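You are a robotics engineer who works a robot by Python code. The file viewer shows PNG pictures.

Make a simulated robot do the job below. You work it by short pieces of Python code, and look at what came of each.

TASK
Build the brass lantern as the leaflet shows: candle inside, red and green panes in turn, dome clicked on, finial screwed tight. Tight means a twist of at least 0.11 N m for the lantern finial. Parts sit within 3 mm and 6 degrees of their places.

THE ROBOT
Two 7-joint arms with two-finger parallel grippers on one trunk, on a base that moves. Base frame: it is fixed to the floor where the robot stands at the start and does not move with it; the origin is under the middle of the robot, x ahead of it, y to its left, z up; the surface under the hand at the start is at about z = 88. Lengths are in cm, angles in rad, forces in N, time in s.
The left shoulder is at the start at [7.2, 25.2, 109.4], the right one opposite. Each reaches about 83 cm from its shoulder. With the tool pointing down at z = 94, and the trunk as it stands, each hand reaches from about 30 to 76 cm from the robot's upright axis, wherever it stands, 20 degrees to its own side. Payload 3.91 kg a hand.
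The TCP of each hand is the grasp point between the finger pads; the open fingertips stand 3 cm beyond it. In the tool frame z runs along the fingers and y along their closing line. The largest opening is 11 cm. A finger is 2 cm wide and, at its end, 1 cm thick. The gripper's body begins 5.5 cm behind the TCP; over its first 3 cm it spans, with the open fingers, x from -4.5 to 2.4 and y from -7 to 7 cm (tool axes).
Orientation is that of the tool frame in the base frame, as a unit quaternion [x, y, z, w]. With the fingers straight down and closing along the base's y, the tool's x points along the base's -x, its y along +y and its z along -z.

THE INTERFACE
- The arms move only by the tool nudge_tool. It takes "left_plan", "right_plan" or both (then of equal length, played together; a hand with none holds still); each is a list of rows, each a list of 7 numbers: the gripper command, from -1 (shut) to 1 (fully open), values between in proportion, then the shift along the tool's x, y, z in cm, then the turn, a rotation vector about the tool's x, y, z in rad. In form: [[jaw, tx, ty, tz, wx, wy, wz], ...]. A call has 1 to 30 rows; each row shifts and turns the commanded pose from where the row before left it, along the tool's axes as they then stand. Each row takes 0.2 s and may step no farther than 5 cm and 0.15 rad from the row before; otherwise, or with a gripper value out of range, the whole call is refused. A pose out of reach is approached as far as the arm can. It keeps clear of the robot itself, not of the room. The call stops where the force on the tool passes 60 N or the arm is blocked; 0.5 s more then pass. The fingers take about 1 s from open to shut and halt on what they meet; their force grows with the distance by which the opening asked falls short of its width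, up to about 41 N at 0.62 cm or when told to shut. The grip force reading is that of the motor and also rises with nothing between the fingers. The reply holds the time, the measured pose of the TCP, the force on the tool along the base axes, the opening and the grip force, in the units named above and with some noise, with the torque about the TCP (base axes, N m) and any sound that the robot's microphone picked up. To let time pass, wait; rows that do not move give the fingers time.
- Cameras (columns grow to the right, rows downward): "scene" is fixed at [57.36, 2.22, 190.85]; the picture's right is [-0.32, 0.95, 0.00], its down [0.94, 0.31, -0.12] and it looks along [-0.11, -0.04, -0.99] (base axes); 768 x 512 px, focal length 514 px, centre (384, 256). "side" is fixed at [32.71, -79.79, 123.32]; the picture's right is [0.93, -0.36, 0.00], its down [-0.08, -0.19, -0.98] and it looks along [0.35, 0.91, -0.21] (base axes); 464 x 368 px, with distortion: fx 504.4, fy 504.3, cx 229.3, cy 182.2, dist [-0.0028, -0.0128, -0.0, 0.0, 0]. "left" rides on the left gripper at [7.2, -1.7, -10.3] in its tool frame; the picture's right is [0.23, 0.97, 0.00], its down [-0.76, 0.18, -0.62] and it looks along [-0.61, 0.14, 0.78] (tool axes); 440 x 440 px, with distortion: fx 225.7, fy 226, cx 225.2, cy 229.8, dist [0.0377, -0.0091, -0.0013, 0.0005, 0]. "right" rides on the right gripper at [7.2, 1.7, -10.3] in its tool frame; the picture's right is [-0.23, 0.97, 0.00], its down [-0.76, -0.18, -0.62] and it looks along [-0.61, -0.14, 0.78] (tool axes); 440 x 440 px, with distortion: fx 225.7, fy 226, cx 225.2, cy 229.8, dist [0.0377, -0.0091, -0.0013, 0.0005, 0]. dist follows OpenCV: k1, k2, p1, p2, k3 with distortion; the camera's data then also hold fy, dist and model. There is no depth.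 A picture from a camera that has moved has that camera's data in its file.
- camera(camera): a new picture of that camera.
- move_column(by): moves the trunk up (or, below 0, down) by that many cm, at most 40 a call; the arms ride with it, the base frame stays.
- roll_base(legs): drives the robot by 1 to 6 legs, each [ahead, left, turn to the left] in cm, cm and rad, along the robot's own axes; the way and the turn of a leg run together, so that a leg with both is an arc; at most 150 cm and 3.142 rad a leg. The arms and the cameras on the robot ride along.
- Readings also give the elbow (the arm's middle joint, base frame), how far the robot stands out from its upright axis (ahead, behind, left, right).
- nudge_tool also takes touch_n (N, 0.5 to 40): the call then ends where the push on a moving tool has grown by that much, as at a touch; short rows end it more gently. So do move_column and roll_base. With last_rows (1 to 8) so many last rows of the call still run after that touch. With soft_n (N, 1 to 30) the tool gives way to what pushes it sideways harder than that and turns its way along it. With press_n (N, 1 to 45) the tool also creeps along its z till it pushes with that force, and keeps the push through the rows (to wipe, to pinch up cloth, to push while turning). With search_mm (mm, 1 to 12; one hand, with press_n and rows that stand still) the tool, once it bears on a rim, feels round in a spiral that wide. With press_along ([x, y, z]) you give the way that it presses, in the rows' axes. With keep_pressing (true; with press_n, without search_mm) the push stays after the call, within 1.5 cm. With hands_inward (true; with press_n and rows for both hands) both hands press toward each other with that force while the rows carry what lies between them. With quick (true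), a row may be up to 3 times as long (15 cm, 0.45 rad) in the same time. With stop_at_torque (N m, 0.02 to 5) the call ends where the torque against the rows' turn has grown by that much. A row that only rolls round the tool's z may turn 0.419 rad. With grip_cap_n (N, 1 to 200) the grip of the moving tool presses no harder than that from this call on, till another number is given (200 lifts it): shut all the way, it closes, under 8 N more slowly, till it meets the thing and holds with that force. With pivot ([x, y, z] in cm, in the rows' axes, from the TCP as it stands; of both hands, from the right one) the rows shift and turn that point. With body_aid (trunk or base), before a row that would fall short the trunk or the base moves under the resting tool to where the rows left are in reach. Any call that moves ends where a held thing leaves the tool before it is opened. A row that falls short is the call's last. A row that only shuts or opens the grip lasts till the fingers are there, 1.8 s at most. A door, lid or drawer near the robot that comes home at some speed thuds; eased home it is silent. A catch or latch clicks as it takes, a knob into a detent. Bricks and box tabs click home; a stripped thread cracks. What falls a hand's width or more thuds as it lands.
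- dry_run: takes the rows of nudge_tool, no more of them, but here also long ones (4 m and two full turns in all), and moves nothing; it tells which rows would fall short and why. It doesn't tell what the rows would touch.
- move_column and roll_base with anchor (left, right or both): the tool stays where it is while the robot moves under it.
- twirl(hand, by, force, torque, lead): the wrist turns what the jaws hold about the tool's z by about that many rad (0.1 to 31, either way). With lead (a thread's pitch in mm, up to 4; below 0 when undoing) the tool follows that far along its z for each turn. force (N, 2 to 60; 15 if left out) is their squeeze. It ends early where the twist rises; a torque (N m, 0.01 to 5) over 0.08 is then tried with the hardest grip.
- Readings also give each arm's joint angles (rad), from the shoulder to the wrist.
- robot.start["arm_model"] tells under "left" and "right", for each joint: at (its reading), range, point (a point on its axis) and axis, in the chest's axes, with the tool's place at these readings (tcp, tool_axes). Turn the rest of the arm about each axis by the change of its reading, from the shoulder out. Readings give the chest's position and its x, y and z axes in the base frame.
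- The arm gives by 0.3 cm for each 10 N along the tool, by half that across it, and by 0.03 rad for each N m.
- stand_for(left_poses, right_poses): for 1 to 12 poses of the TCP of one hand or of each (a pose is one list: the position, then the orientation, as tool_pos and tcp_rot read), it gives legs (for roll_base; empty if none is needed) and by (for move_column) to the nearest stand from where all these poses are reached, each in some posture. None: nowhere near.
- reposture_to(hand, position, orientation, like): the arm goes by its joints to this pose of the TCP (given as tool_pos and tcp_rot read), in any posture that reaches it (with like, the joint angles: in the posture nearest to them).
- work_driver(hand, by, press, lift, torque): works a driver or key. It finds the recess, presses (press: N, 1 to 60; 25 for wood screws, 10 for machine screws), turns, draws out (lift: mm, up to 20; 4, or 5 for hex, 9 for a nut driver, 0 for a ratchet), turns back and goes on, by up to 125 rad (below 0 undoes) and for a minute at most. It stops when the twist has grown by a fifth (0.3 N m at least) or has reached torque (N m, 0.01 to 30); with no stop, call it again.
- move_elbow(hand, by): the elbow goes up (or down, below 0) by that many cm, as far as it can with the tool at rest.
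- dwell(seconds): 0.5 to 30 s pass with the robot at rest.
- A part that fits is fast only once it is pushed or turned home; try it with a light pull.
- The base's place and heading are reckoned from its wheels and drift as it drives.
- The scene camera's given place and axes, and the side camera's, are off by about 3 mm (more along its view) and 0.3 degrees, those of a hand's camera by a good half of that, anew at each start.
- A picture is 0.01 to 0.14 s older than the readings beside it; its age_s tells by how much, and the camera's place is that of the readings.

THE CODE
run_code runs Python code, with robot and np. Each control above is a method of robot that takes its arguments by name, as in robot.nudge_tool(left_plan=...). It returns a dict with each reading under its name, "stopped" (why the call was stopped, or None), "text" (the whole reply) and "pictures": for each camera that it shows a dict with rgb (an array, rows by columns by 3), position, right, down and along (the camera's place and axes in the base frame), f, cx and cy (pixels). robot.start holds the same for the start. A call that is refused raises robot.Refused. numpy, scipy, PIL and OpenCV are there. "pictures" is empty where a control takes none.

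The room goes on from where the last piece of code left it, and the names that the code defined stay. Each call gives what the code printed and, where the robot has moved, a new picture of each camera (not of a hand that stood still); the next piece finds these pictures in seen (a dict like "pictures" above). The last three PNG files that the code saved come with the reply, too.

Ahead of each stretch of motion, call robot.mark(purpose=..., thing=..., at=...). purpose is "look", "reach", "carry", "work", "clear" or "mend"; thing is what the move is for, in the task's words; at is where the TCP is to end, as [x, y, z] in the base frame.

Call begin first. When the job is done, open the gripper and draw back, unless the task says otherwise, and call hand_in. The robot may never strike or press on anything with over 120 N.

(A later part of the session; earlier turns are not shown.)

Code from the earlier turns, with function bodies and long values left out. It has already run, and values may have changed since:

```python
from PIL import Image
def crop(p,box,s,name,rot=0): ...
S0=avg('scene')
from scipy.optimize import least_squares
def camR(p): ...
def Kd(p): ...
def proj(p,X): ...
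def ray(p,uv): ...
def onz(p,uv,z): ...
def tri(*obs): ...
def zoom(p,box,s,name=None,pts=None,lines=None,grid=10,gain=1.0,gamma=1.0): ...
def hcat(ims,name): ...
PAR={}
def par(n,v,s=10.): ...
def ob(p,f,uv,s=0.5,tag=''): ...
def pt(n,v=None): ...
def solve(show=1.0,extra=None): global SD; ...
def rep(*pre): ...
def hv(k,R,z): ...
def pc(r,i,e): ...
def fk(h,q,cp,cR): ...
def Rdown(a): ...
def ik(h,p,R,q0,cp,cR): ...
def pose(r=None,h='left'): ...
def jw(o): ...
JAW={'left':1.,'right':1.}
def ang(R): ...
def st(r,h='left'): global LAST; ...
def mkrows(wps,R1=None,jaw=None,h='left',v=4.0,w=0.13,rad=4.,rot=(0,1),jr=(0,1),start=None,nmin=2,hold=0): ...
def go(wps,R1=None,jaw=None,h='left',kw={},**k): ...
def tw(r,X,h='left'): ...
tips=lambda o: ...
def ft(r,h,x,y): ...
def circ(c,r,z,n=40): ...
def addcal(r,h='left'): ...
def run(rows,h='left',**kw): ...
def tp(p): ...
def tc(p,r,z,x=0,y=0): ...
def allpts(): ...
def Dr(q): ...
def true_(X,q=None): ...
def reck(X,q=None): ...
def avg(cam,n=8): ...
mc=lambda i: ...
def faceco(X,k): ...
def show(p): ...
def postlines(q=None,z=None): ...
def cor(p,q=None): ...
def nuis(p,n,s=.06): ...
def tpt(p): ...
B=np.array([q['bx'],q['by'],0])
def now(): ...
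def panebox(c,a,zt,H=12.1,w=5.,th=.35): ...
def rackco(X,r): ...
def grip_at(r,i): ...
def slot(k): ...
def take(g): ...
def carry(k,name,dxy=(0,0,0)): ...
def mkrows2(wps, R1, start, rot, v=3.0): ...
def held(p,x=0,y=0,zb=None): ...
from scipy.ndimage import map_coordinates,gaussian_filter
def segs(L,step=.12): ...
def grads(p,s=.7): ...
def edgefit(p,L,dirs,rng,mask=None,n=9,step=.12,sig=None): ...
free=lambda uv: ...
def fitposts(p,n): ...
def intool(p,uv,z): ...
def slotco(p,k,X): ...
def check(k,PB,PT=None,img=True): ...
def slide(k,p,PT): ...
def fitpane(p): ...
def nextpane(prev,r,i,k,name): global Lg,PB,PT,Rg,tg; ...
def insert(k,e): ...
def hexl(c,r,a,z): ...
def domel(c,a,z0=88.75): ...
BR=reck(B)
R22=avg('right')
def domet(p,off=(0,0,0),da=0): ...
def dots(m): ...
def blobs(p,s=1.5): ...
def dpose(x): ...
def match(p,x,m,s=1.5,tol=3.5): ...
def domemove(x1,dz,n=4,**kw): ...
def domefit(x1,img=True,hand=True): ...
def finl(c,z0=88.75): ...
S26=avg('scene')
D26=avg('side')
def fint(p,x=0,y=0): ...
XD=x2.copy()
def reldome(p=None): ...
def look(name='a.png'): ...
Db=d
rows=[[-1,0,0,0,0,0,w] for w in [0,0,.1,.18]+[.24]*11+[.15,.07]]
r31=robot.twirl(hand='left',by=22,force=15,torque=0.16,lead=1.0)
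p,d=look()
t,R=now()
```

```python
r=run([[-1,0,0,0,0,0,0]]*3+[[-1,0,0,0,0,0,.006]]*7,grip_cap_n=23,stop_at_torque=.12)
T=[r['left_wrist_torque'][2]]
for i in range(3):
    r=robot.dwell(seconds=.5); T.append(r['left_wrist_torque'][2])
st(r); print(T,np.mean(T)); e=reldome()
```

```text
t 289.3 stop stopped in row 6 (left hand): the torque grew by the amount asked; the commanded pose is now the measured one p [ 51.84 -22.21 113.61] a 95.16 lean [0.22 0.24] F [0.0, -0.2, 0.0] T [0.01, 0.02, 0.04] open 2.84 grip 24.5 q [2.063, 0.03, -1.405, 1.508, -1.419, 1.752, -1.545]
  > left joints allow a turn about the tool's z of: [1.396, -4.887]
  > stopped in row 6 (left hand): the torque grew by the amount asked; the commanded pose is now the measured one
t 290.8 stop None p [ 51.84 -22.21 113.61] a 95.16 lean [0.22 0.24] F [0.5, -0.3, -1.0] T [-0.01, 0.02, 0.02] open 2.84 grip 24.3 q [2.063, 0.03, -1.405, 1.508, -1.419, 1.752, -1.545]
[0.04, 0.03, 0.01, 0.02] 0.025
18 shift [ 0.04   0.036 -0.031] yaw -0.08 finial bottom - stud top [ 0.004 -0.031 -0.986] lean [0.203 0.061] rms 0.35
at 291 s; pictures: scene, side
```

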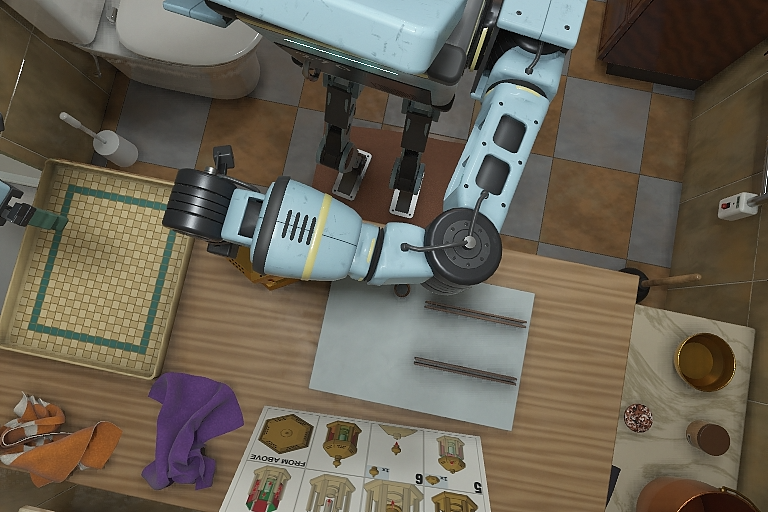

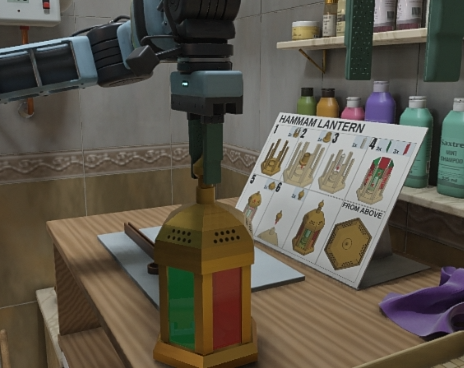

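```python
r=run([[-1,0,0,-.1,0,0,0]]*3+[[-1,0,0,0,0,0,0]]*3); x3=domefit(XD,img=False); e=reldome()
```

```text
t 292.1 stop None p [ 51.94 -22.22 113.86] a 95.16 lean [0.22 0.24] F [0.2, 0.8, -3.1] T [0.01, -0.02, 0.01] open 2.84 grip 24.3 q [2.066, 0.028, -1.401, 1.506, -1.415, 1.756, -1.546]
  > left joints allow a turn about the tool's z of: [1.396, -4.887]
  > heard: pop
[18, 18] dome [  0.002   0.057 100.962] [ 0.269 -0.048 -0.083] nuis [-0.159  0.017 -0.018] read-cam [-0.018  0.041  0.01 ] rms 0.4
18 shift [ 0.153 -0.016  0.206] yaw -0.12 finial bottom - stud top [-0.016 -0.035 -0.93 ] lean [0.371 0.086] rms 0.54
at 292 s; pictures: scene, side
```

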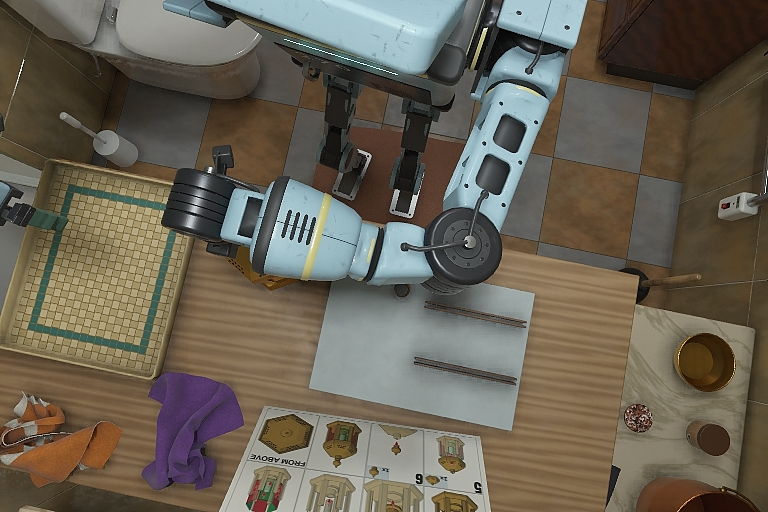

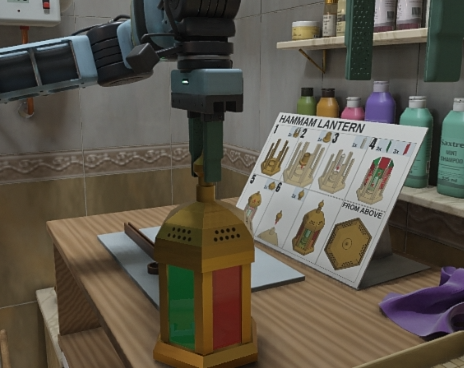

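```python
t,R=now(); robot.mark(purpose='mend',thing='dome',at=[t[0],t[1],113.6])
r=run([[-1,0,0,0,0,0,0]]*2+[[-1,0,0,-d,0,0,0] for d in (.1,.15,.2,.2,.2,.15,.1)],grip_cap_n=200)
x1=domefit(x3+[0,0,1.1,0,0,0])
```

```text
t 294.2 stop None p [ 51.92 -22.23 114.85] a 95.16 lean [0.22 0.24] F [0.4, 0.2, -3.2] T [0.0, 0.0, 0.02] open 2.82 grip 40.7 q [2.133, 0.031, -1.442, 1.494, -1.351, 1.723, -1.56]
  > left joints allow a turn about the tool's z of: [1.396, -4.887]
[18, 18] dome [ -0.051   0.012 102.119] [ 0.26  -0.049 -0.051] nuis [-0.014  0.008 -0.029] read-cam [ 0.147  0.076 -0.171] rms 0.31
at 294 s; pictures: scene, left, side, a.png
```

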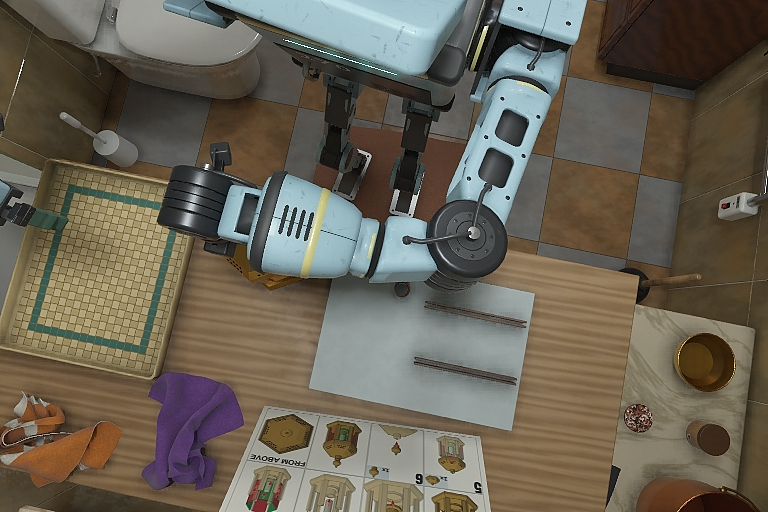

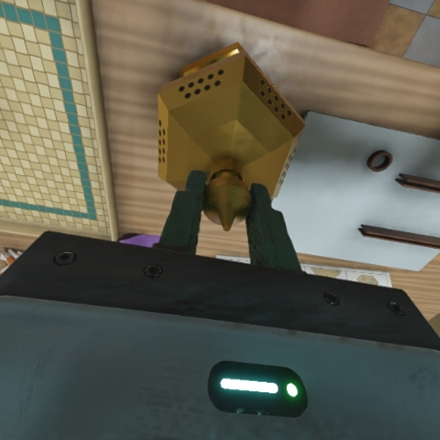

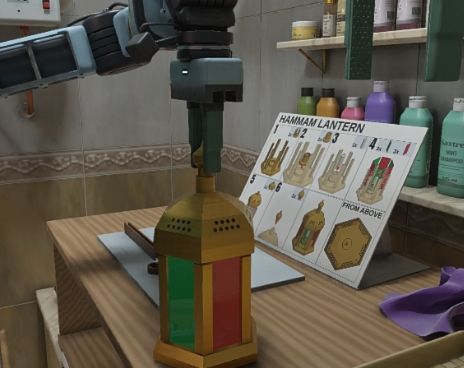

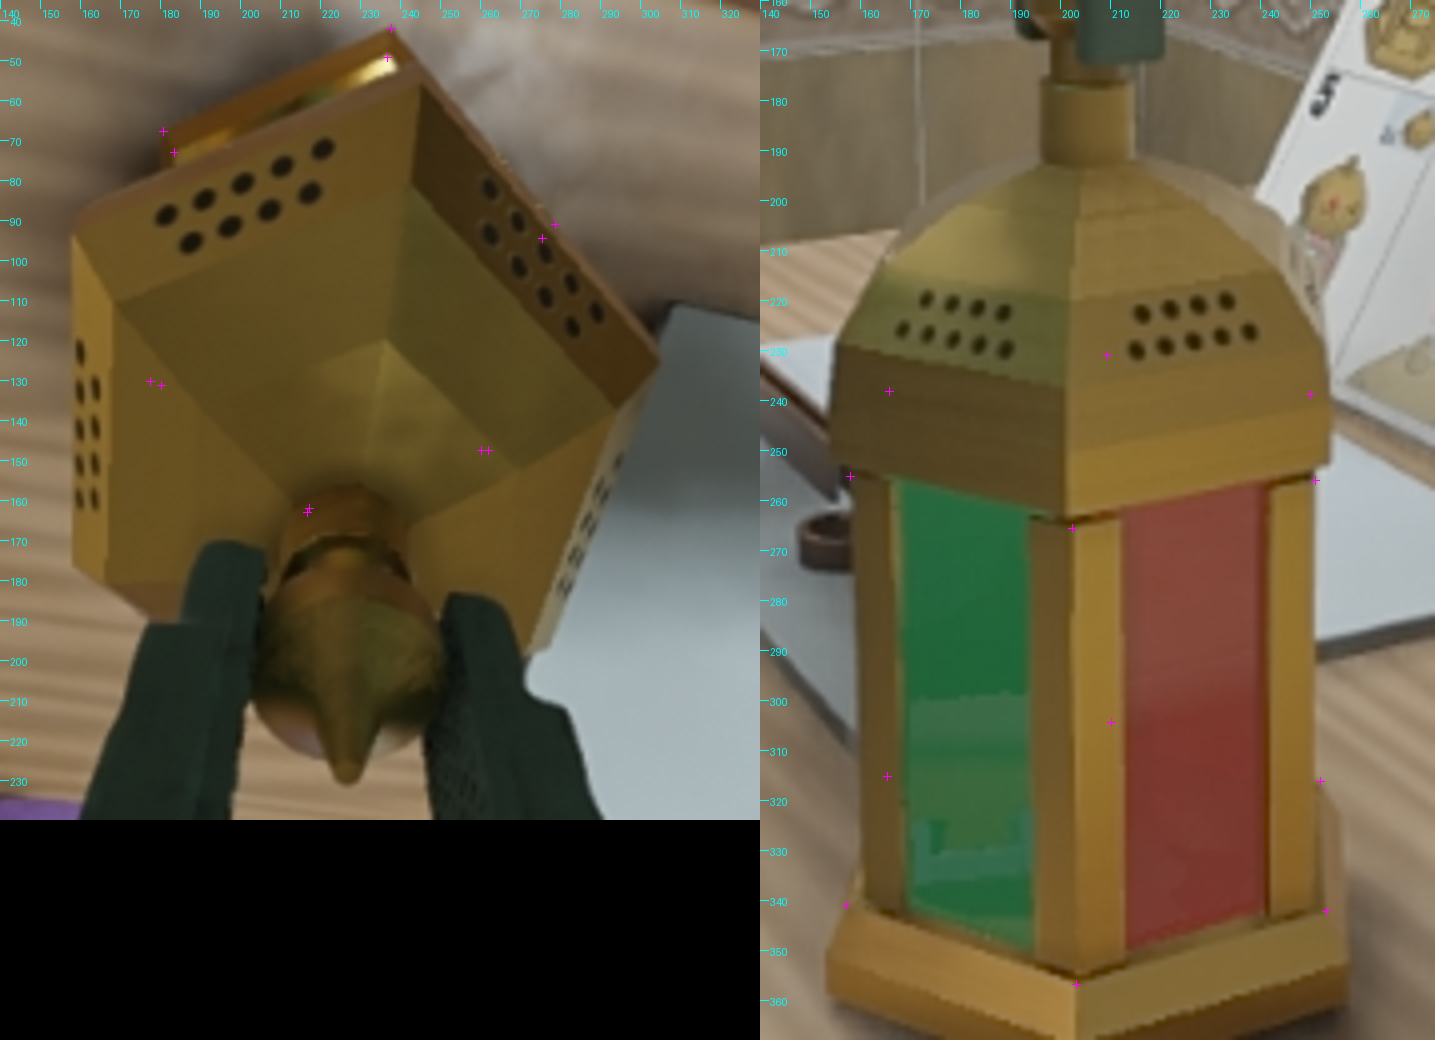

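```python
t,R=now(); r=go([t+[.03,0,-.9]],start=(t,R),v=.17,kw=dict(touch_n=5))
x1=domefit(x1-[0,0,.9,0,0,0],img=False)
if not r['stopped']:
    t,R=now(); r=go([t+[0,0,-(x1[2]-100.75+.2)]],start=(t,R),v=.13)
    r=run([[-1,0,0,0,0,0,0]]*7,press_n=22); x1=domefit(XD)
```

```text
t 295.9 stop None p [ 51.87 -22.37 113.99] a 95.16 lean [0.22 0.24] F [-0.2, 0.1, -2.7] T [0.02, -0.01, -0.01] open 2.82 grip 40.3 q [2.119, 0.033, -1.452, 1.503, -1.363, 1.712, -1.557]
  > left joints allow a turn about the tool's z of: [1.396, -4.887]
[18, 18] dome [  0.01    0.078 101.219] [ 0.102  0.047 -0.114] nuis [-0.029  0.013  0.003] read-cam [ 0.013 -0.138 -0.082] rms 0.27
t 297.5 stop None p [ 51.94 -22.08 113.59] a 95.16 lean [0.22 0.24] F [-0.4, 0.6, 2.9] T [0.04, -0.02, -0.01] open 2.82 grip 39.9 q [2.11, 0.037, -1.457, 1.508, -1.37, 1.705, -1.555]
  > left joints allow a turn about the tool's z of: [1.396, -4.887]
t 299.1 stop None p [ 51.92 -22.08 113.59] a 95.04 lean [0.46 0.02] F [0.5, 1.2, 20.2] T [0.13, 0.08, 0.0] open 2.82 grip 39.8 q [2.108, 0.037, -1.457, 1.51, -1.374, 1.703, -1.555]
  > left joints allow a turn about the tool's z of: [1.396, -4.887]
[18, 18] dome [  0.039   0.222 100.709] [ 0.414 -0.062 -0.072] nuis [-0.009 -0.006 -0.021] read-cam [ 0.073  0.021 -0.002] rms 0.27
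at 299 s; pictures: scene, left, side, a.png
```

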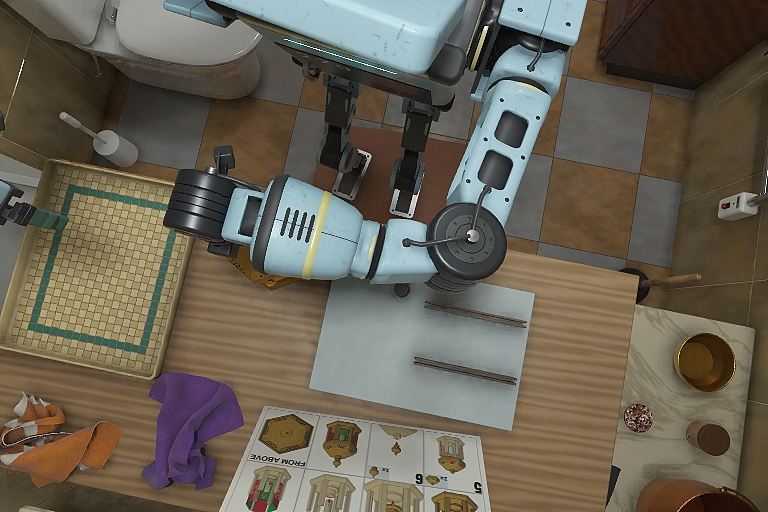

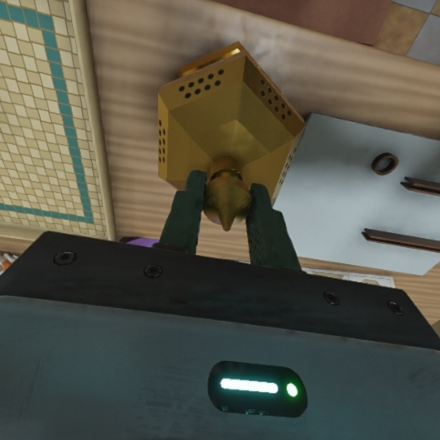

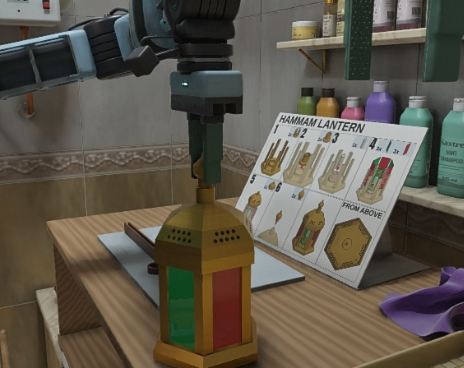

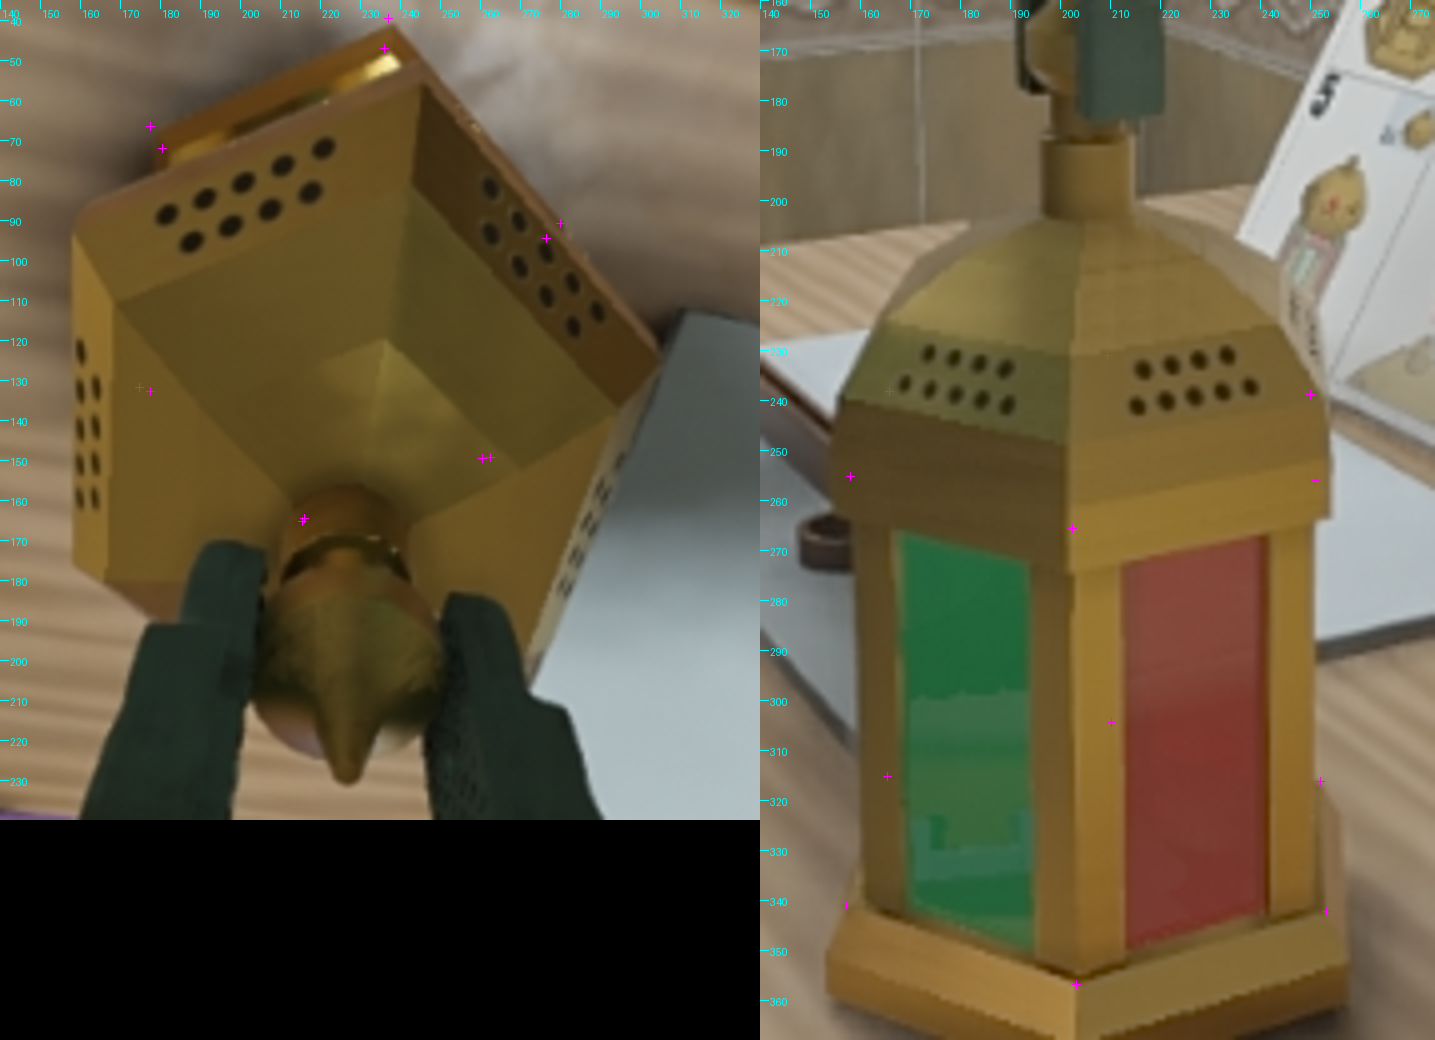

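```python
def pulltest(first,lim=-5.6):
    z0=pose()[0][2]; r=run([[-1,0,0,-first/4,0,0,0]]*4+[[-1,0,0,0,0,0,0]]*3)
    for i in range(8):
        F=r['left_contact_force'][2]
        if F<=lim or pose()[0][2]>z0+.12 or 'heard' in r['text']: break
        s=float(np.clip((F-lim)*.025,.05,.25)); r=run([[-1,0,0,-s/2,0,0,0]]*2+[[-1,0,0,0,0,0,0]]*4)
    return r
r=pulltest(.55); x1=domefit(XD,img=False)
```

```text
t 300.6 stop None p [ 51.89 -22.09 113.59] a 95.04 lean [0.45 0.13] F [1.0, 0.3, 5.4] T [0.05, -0.02, 0.0] open 2.82 grip 40.3 q [2.11, 0.037, -1.456, 1.511, -1.374, 1.705, -1.552]
  > left joints allow a turn about the tool's z of: [1.396, -4.887]
t 301.9 stop None p [ 51.9  -22.09 113.59] a 95.04 lean [0.34 0.13] F [-0.3, -0.7, 2.4] T [-0.02, -0.03, 0.04] open 2.82 grip 40.0 q [2.11, 0.037, -1.456, 1.511, -1.372, 1.705, -1.553]
  > left joints allow a turn about the tool's z of: [1.396, -4.887]
t 303.2 stop None p [ 51.92 -22.09 113.63] a 95.04 lean [0.22 0.12] F [0.7, -0.8, -3.1] T [0.03, -0.03, 0.0] open 2.82 grip 40.1 q [2.11, 0.037, -1.456, 1.51, -1.37, 1.707, -1.553]
  > left joints allow a turn about the tool's z of: [1.396, -4.887]
t 304.5 stop None p [ 51.97 -22.33 113.63] a 95.04 lean [0.22 0.12] F [-0.3, -0.2, -0.8] T [-0.05, 0.0, 0.03] open 2.82 grip 40.4 q [2.112, 0.037, -1.454, 1.508, -1.37, 1.709, -1.555]
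  > left joints allow a turn about the tool's z of: [1.396, -4.887]
t 305.8 stop None p [ 51.98 -22.34 113.65] a 95.04 lean [0.22 0.12] F [0.0, 0.1, -2.6] T [-0.01, 0.0, 0.0] open 2.82 grip 39.8 q [2.112, 0.035, -1.454, 1.506, -1.368, 1.709, -1.555]
  > left joints allow a turn about the tool's z of: [1.396, -4.887]
t 307.1 stop None p [ 51.95 -22.22 113.84] a 95.04 lean [0.22 0.12] F [0.3, -0.4, -2.9] T [-0.05, 0.03, -0.02] open 2.82 grip 40.3 q [2.114, 0.035, -1.452, 1.506, -1.368, 1.71, -1.555]
  > left joints allow a turn about the tool's z of: [1.396, -4.887]
[18, 18] dome [ -0.011   0.075 100.951] [-0.063  0.16  -0.223] nuis [-0.02   0.019  0.039] read-cam [0.101 0.019 0.094] rms 0.3
at 307 s; pictures: scene, side
```

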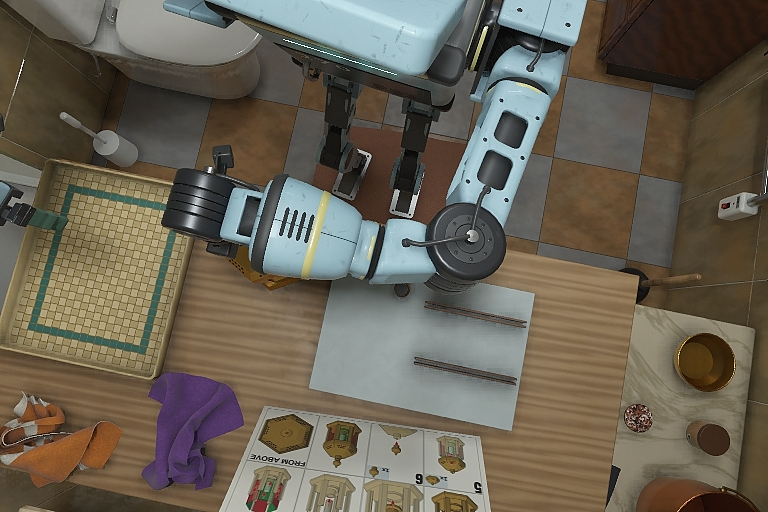

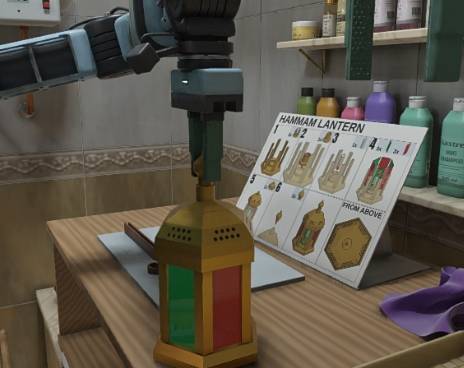

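```python
def imshift(a,b,box):
    A=a['rgb'].mean(2);Bm=b['rgb'].mean(2); f=lambda I:gaussian_filter(np.log(I+8),.8)-gaussian_filter(np.log(I+8),3); A=f(A);Bm=f(Bm)
    yy,xx=np.mgrid[box[1]:box[3],box[0]:box[2]]
    s=least_squares(lambda z:(map_coordinates(Bm,[yy+z[1],xx+z[0]],order=3)*z[2]-A[yy,xx]).ravel(),[.1,.1,1],loss='soft_l1',f_scale=.02,diff_step=1e-3); return s.x
Dn=avg('side');Sn=avg('scene');Rn=avg('right');Ln=avg('left')
print('side base',imshift(D26,Dn,(150,335,262,364)),'posts',imshift(D26,Dn,(155,285,255,330)),'ref',imshift(D26,Dn,(300,200,380,270)))
print('scene base',imshift(S26,Sn,(262,283,290,294)),'ref',imshift(S26,Sn,(300,375,320,395)))
print('right base',imshift(R22,Rn,(335,4,420,34)),'ref',imshift(R22,Rn,(200,20,280,100)))
print('after finial touch: dome vs seated',imshift(D26,Db,(165,225,245,246)))
zoom(cor(Ln),(165,30,260,95),12,'a.png',pts=allpts()[:6]+[hv(k,'bRo','bzm')(PAR) for k in range(6)])
```

```text
side base [ 0.016 -0.061  1.01 ] posts [-0.042  0.033  1.044] ref [-0.001 -0.002  0.996]
scene base [-0.131  0.     1.128] ref [0.001 0.015 0.987]
right base [0.083 0.1   1.017] ref [0.025 0.022 1.009]
after finial touch: dome vs seated [0.233 0.336 0.808]
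at 307 s; pictures: a.png
```

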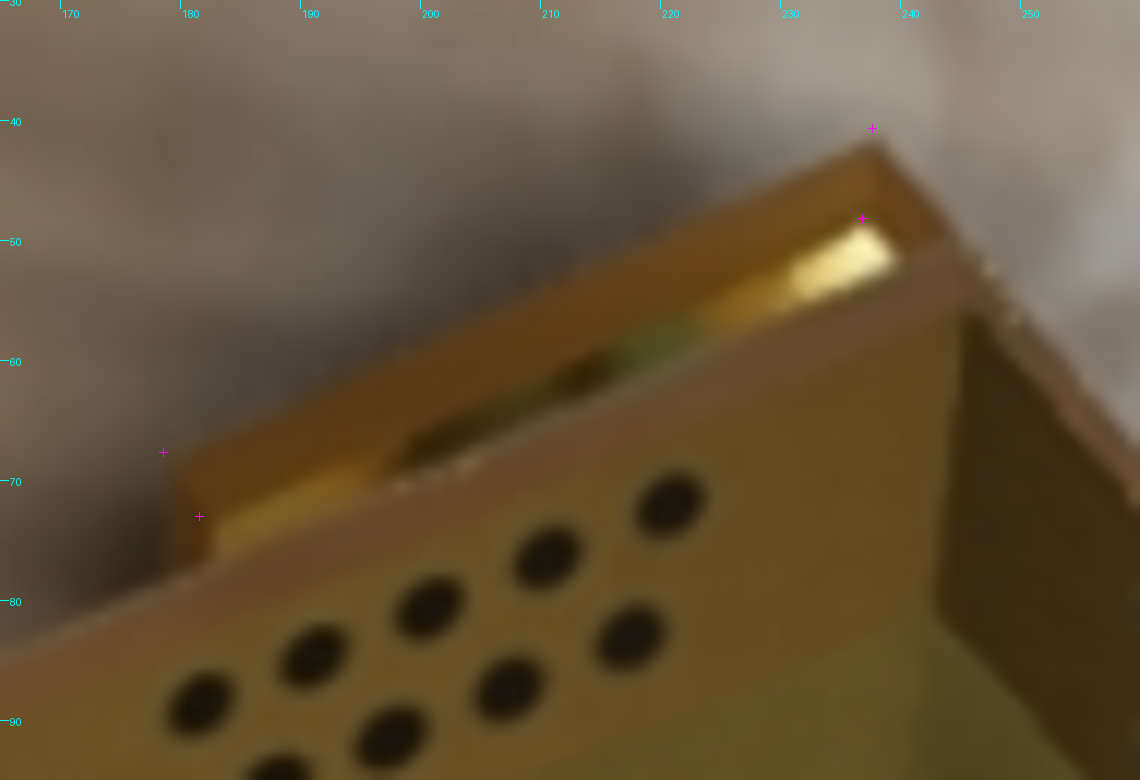

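```python
t,R=now(); r=go([t+[0,0,3.6]],start=(t,R),v=.45)
x1=domefit(x1+[0,0,3.6,0,0,0],img=False)
B0=B.copy(); B=B0+[0,.03,0]
domemove(x1,x1[2]-102.2,v=.4); x1=domefit(np.r_[B[:2],102.2,0,0,PAR['bth']])
```

```text
t 309.5 stop None p [ 51.91 -22.2  117.48] a 95.04 lean [0.22 0.12] F [0.2, 0.0, -2.7] T [0.0, 0.0, 0.03] open 2.82 grip 39.6 q [2.166, 0.021, -1.408, 1.452, -1.325, 1.766, -1.576]
  > left joints allow a turn about the tool's z of: [1.396, -4.887]
[18, 18] dome [ -0.001   0.018 104.654] [ 0.105  0.055 -0.229] nuis [0.007 0.01  0.004] read-cam [ 0.063  0.097 -0.013] rms 0.31
t 311.4 stop None p [ 51.89 -22.22 115.09] a 95.04 lean [0.22 0.12] F [0.5, 0.4, -2.8] T [-0.02, 0.0, 0.02] open 2.82 grip 39.7 q [2.128, 0.03, -1.435, 1.491, -1.356, 1.731, -1.56]
  > left joints allow a turn about the tool's z of: [1.396, -4.887]
[18, 18] dome [ -0.041  -0.018 102.194] [-0.026  0.112 -0.183] nuis [-0.092  0.027  0.005] read-cam [0.008 0.073 0.046] rms 0.35
at 311 s; pictures: scene, left, side, a.png
```

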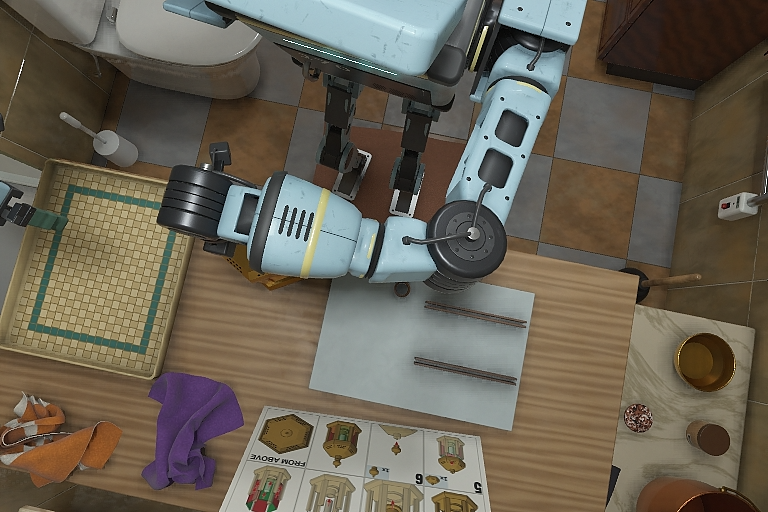

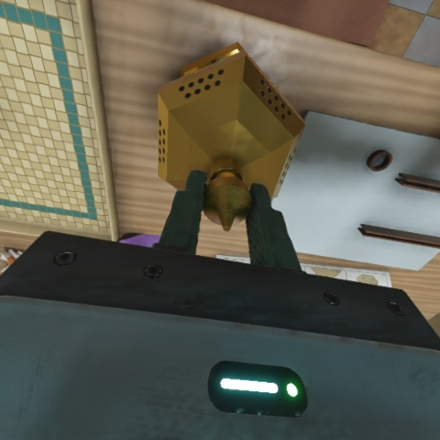

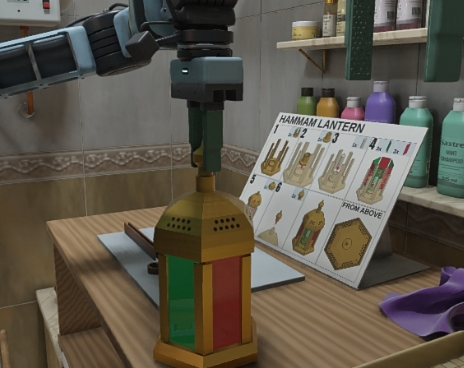

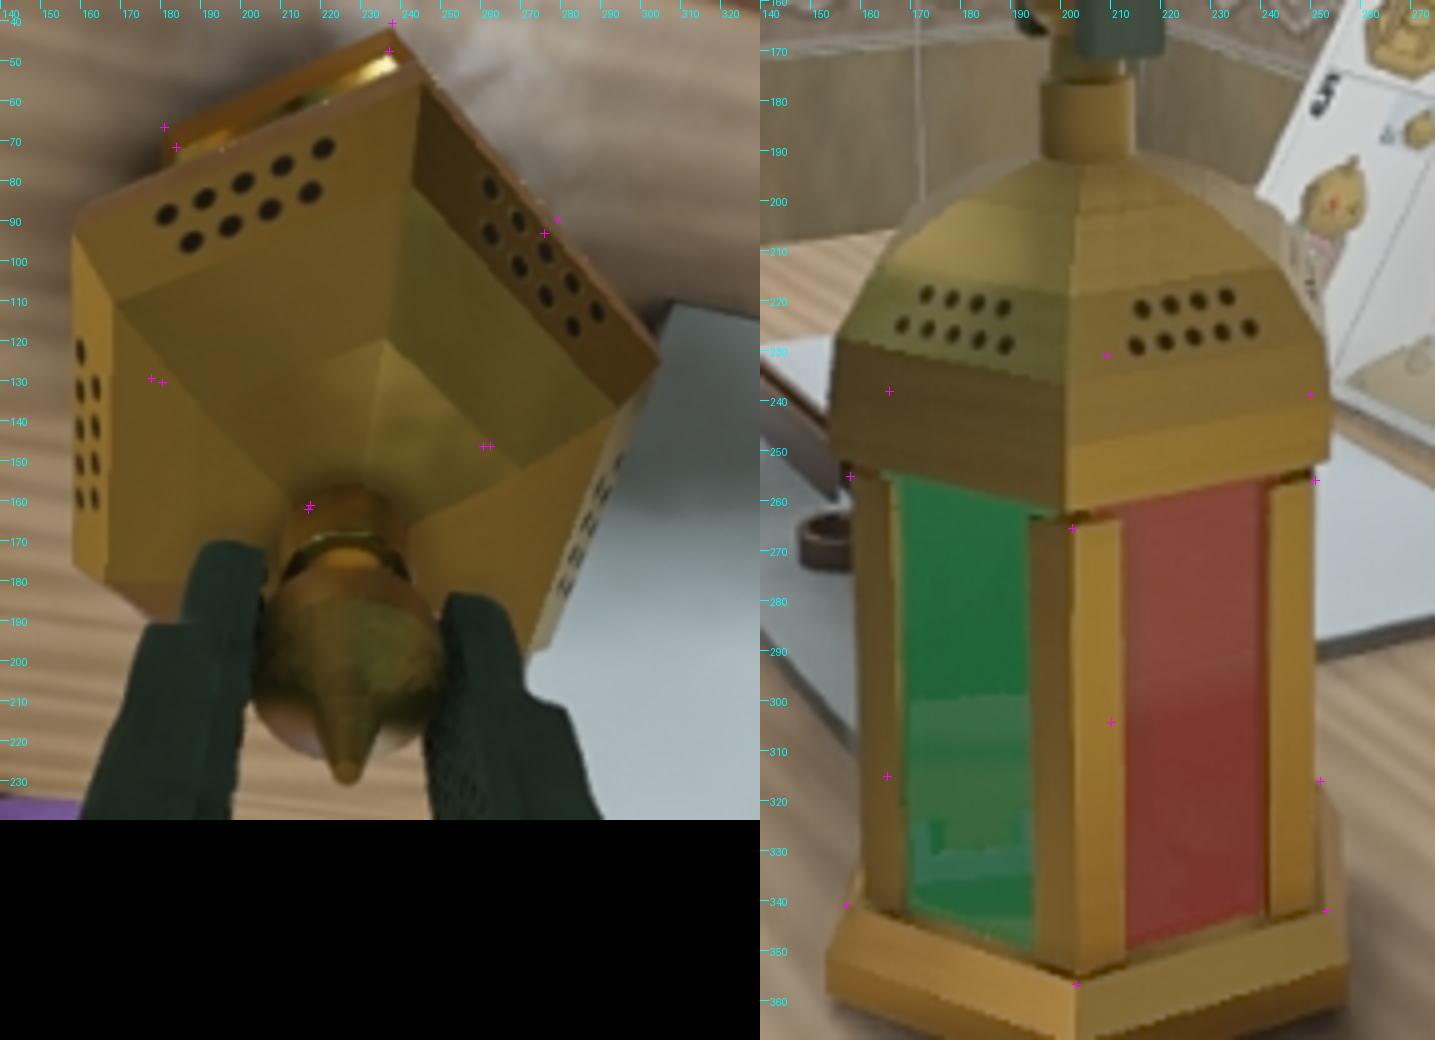

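```python
t,R=now(); r=go([t+[.03,-.03,-1.75]],start=(t,R),v=.16,kw=dict(touch_n=16)); x1=domefit(XD,img=False)
```

```text
t 314.5 stop None p [ 51.92 -22.19 113.52] a 95.16 lean [0.57 0.14] F [0.1, 0.2, 5.4] T [0.01, -0.01, -0.01] open 2.82 grip 40.2 q [2.105, 0.037, -1.45, 1.51, -1.377, 1.71, -1.553]
  > left joints allow a turn about the tool's z of: [1.396, -4.887]
[18, 18] dome [  0.007   0.107 100.701] [ 0.088  0.08  -0.152] nuis [-0.05   0.017  0.011] read-cam [ 0.05  -0.016 -0.028] rms 0.29
at 315 s; pictures: scene, left, side
```

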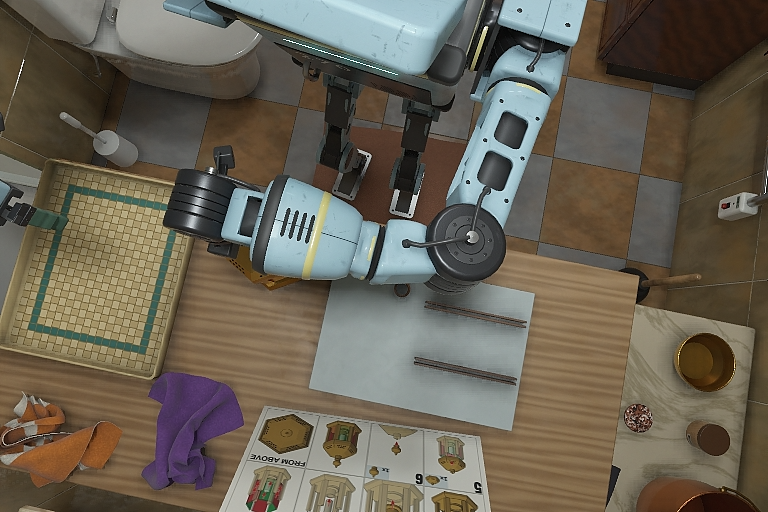

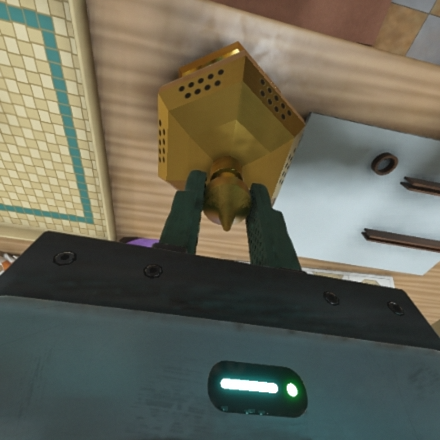

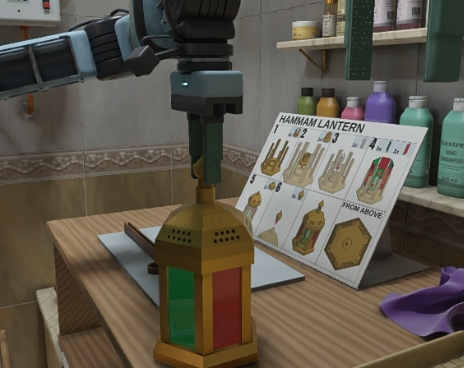

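```python
t,R=now(); v=R.inv().apply([0,-.05,0]); r=run([[-1]+list(v)+[0,0,-.001]]*2); x1=domefit(XD,img=False)
if 'heard' not in r['text']:
    r=run([[-1,0,0,0,0,0,0]]*7,press_n=22); x1=domefit(XD,img=False)
```

```text
t 315.0 stop None p [ 51.93 -22.23 113.52] a 95.16 lean [0.57 0.14] F [0.4, 1.3, 6.0] T [0.02, 0.0, 0.0] open 2.82 grip 40.0 q [2.105, 0.033, -1.45, 1.506, -1.377, 1.71, -1.553]
  > left joints allow a turn about the tool's z of: [1.396, -4.887]
[18, 18] dome [  0.018   0.072 100.707] [ 0.153  0.027 -0.149] nuis [-0.045  0.017  0.012] read-cam [ 0.054 -0.012 -0.026] rms 0.28
t 316.6 stop None p [ 52.03 -22.32 113.64] a 95.16 lean [0.69 0.03] F [0.4, 1.3, 21.2] T [0.12, 0.09, 0.02] open 2.82 grip 40.0 q [2.103, 0.033, -1.45, 1.506, -1.381, 1.71, -1.553]
  > left joints allow a turn about the tool's z of: [1.396, -4.887]
[18, 18] dome [  0.012   0.01  100.71 ] [ 0.124 -0.013 -0.159] nuis [-0.155  0.02  -0.003] read-cam [ 0.057 -0.036  0.073] rms 0.39
at 317 s; pictures: scene, side
```

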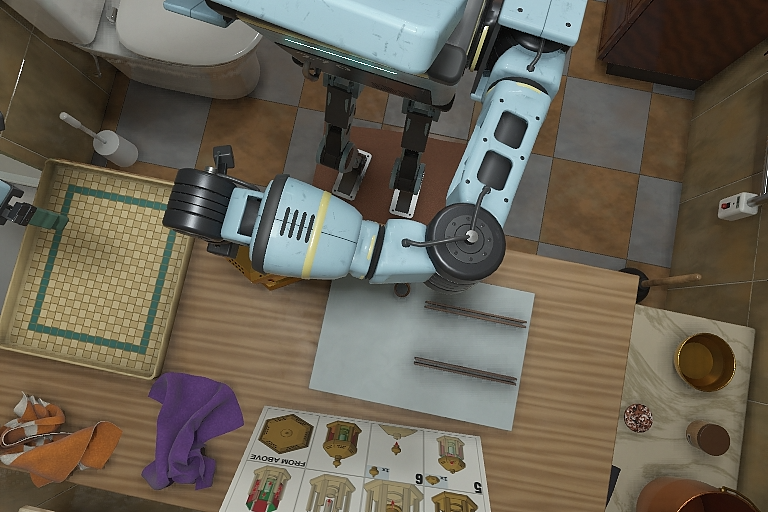

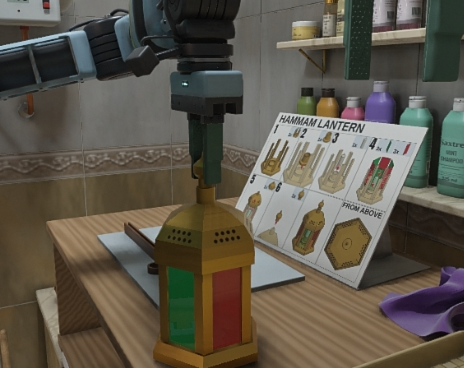

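```python
r=run([[-1,0,0,-.2,0,0,0]]*2+[[jw(4.0),0,0,0,0,0,0]]*3); x1=domefit(XD,img=False)
Dn=avg('side'); print('dome vs latched',imshift(D26,Dn,(165,225,245,246)))
```

```text
t 317.9 stop None p [ 51.95 -22.25 112.99] a 95.50 lean [0.46 0.02] F [0.7, -0.6, -0.2] T [0.01, -0.01, -0.01] open 4.02 grip 0.1 q [2.096, 0.035, -1.456, 1.515, -1.386, 1.702, -1.541]
  > left joints allow a turn about the tool's z of: [1.396, -4.887]
[18, 18] dome [ -0.004  -0.063 100.709] [-0.157  0.075 -0.227] nuis [-0.098  0.049  0.065] read-cam [0.    0.152 0.069] rms 0.37
dome vs latched [-0.025  0.521  0.813]
at 318 s; pictures: scene, left, side
```

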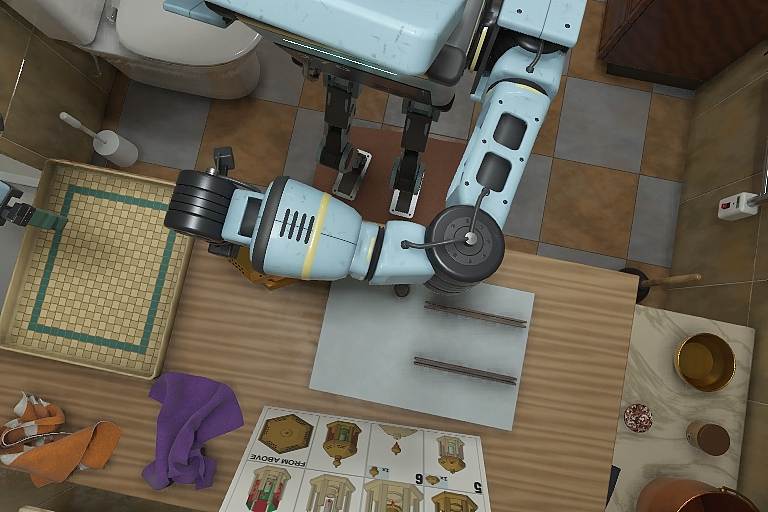

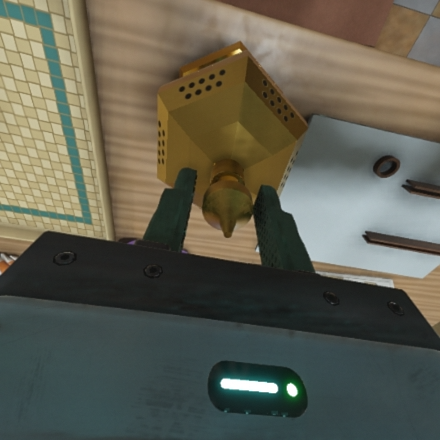

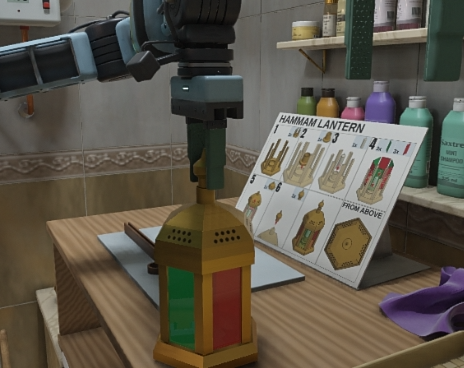

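```python
t,R=now(); robot.mark(purpose='mend',thing='dome',at=[BR[0],BR[1],110.3])
r=go([(BR[0]+.03,BR[1],109.9)],Rdown(97.3),start=(t,R),v=.3,kw=dict(touch_n=10)); x1=domefit(XD,img=False)
if 'heard' not in r['text']:
    j=JAW['left']; r=run([[j,0,0,0,0,0,0]]*7,press_n=20)
x1=domefit(XD); Dn=avg('side'); print('dome vs latched',imshift(D26,Dn,(165,225,245,246)))
```

```text
t 321.1 stop stopped in row 13 (left hand): the force on the tool changed by as much as was asked; the commanded pose now lies on the row's line, as far along as the tool got p [ 51.77 -22.09 110.41] a 97.11 lean [0.11 0.01] F [0.3, 0.3, 1.5] T [0.04, 0.01, -0.02] open 4.02 grip 0.3 q [2.056, 0.044, -1.484, 1.539, -1.415, 1.667, -1.506]
  > left joints allow a turn about the tool's z of: [1.396, -4.887]
  > heard: snap
  > stopped in row 13 (left hand): the force on the tool changed by as much as was asked; the commanded pose now lies on the row's line, as far along as the tool got
[18, 18] dome [  0.061   0.167 100.721] [ 0.138 -0.015 -0.169] nuis [-0.012  0.003  0.02 ] read-cam [-0.097  0.012 -0.011] rms 0.29
[18, 18] dome [  0.061   0.168 100.722] [ 0.142 -0.014 -0.17 ] nuis [-0.012  0.003  0.02 ] read-cam [-0.097  0.012 -0.011] rms 0.29
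dome vs latched [-0.057  0.049  0.816]
at 321 s; pictures: scene, left, side, a.png
```

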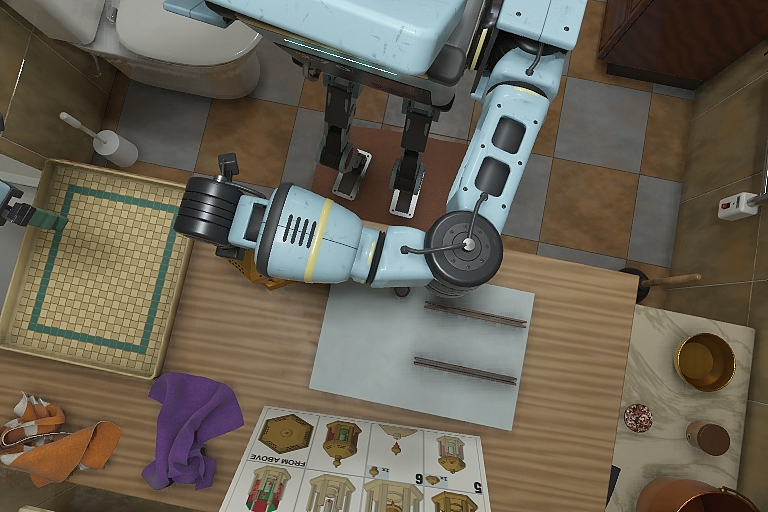

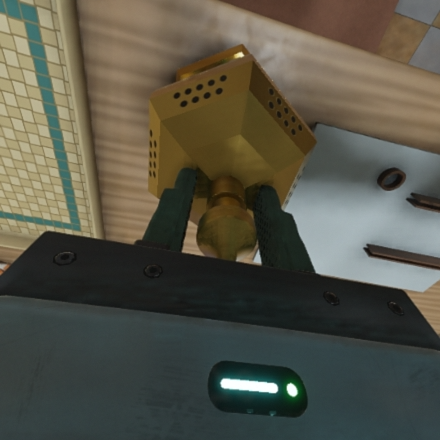

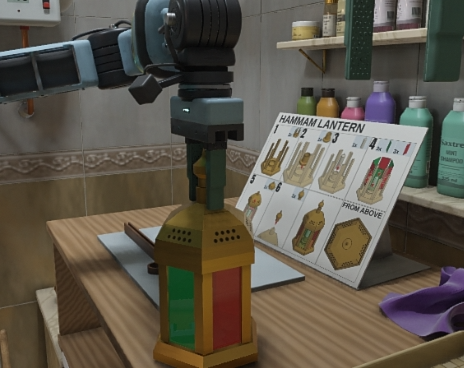

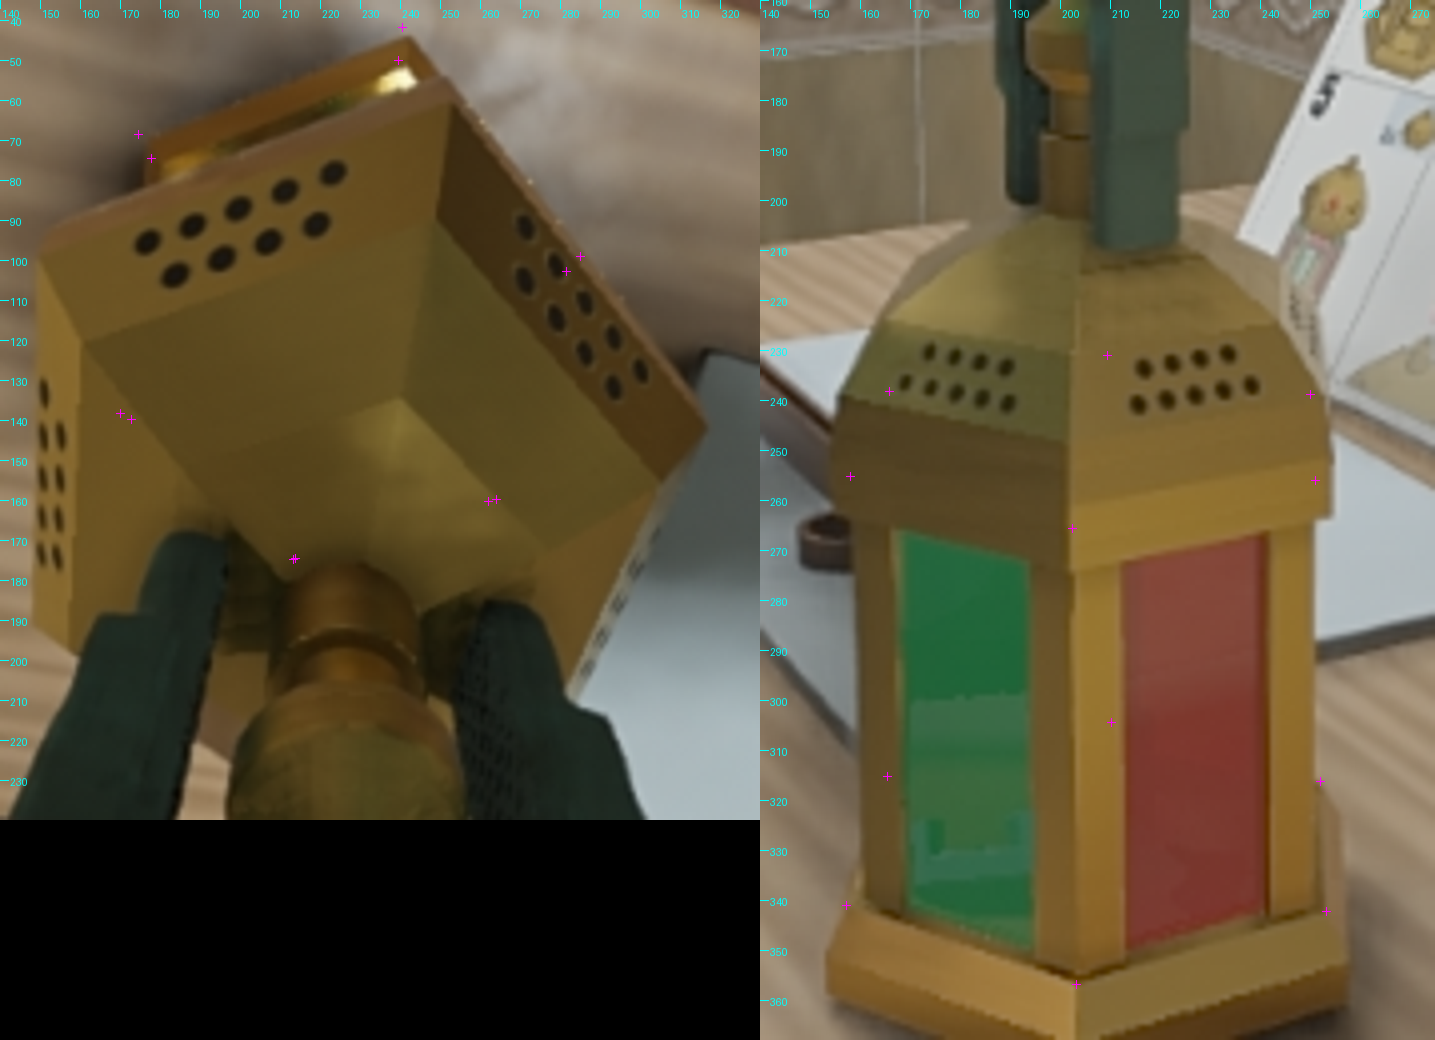

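```python
print('after twirl vs latched',imshift(D26,d,(165,225,245,246)))
t,R=now(); robot.mark(purpose='clear',thing='lantern',at=[52,4,120])
run([[jw(5.5),0,0,-.15,0,0,0],[jw(7),0,0,-.25,0,0,0],[jw(8),0,0,-.35,0,0,0]])
t,R=now(); r=go([(t[0],t[1],121.5),(52,4,120)],start=(t,R),v=2.2,rad=2.5)
Df=avg('side');Sf=avg('scene'); print('dome vs latched',imshift(D26,Df,(165,225,245,246)),'scene',imshift(S26,Sf,(255,245,292,285)),'finial vs tight',imshift(d,Df,(197,172,205,190)))
hcat([zoom(cor(Df),(135,135,280,368),4.5,gamma=.7,lines=finl(B0,109.62)),zoom(cor(Sf),(215,195,320,300),8,lines=finl(B0,109.62)[2:])],'a.png')
Image.fromarray(np.dstack([S0['rgb'].mean(2),Sf['rgb'].mean(2),Sf['rgb'].mean(2)]).astype(np.uint8)).resize((1152,768)).save('b.png')
```

```text
after twirl vs latched [-0.285  0.489  0.821]
t 322.0 stop None p [ 51.96 -22.23 111.27] a 97.11 lean [0.11 0.12] F [-0.1, -1.0, 0.2] T [0.02, -0.02, -0.04] open 8.0 grip 0.0 q [2.066, 0.044, -1.475, 1.536, -1.407, 1.679, -1.508]
  > left joints allow a turn about the tool's z of: [1.396, -4.887]
t 326.4 stop None p [ 52.04   3.92 119.94] a 97.11 lean [0.11 0.01] F [0.7, 0.0, 0.4] T [0.01, -0.01, -0.03] open 8.0 grip 0.1 q [2.253, 0.759, -1.45, 1.89, -1.201, 1.826, -1.822]
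  > left joints allow a turn about the tool's z of: [1.222, -5.061]
dome vs latched [-0.061 -0.001  1.004] scene [-0.034  0.032  0.992] finial vs tight [-0.065  1.938  0.687]
at 326 s; pictures: scene, left, side, a.png, b.png
```

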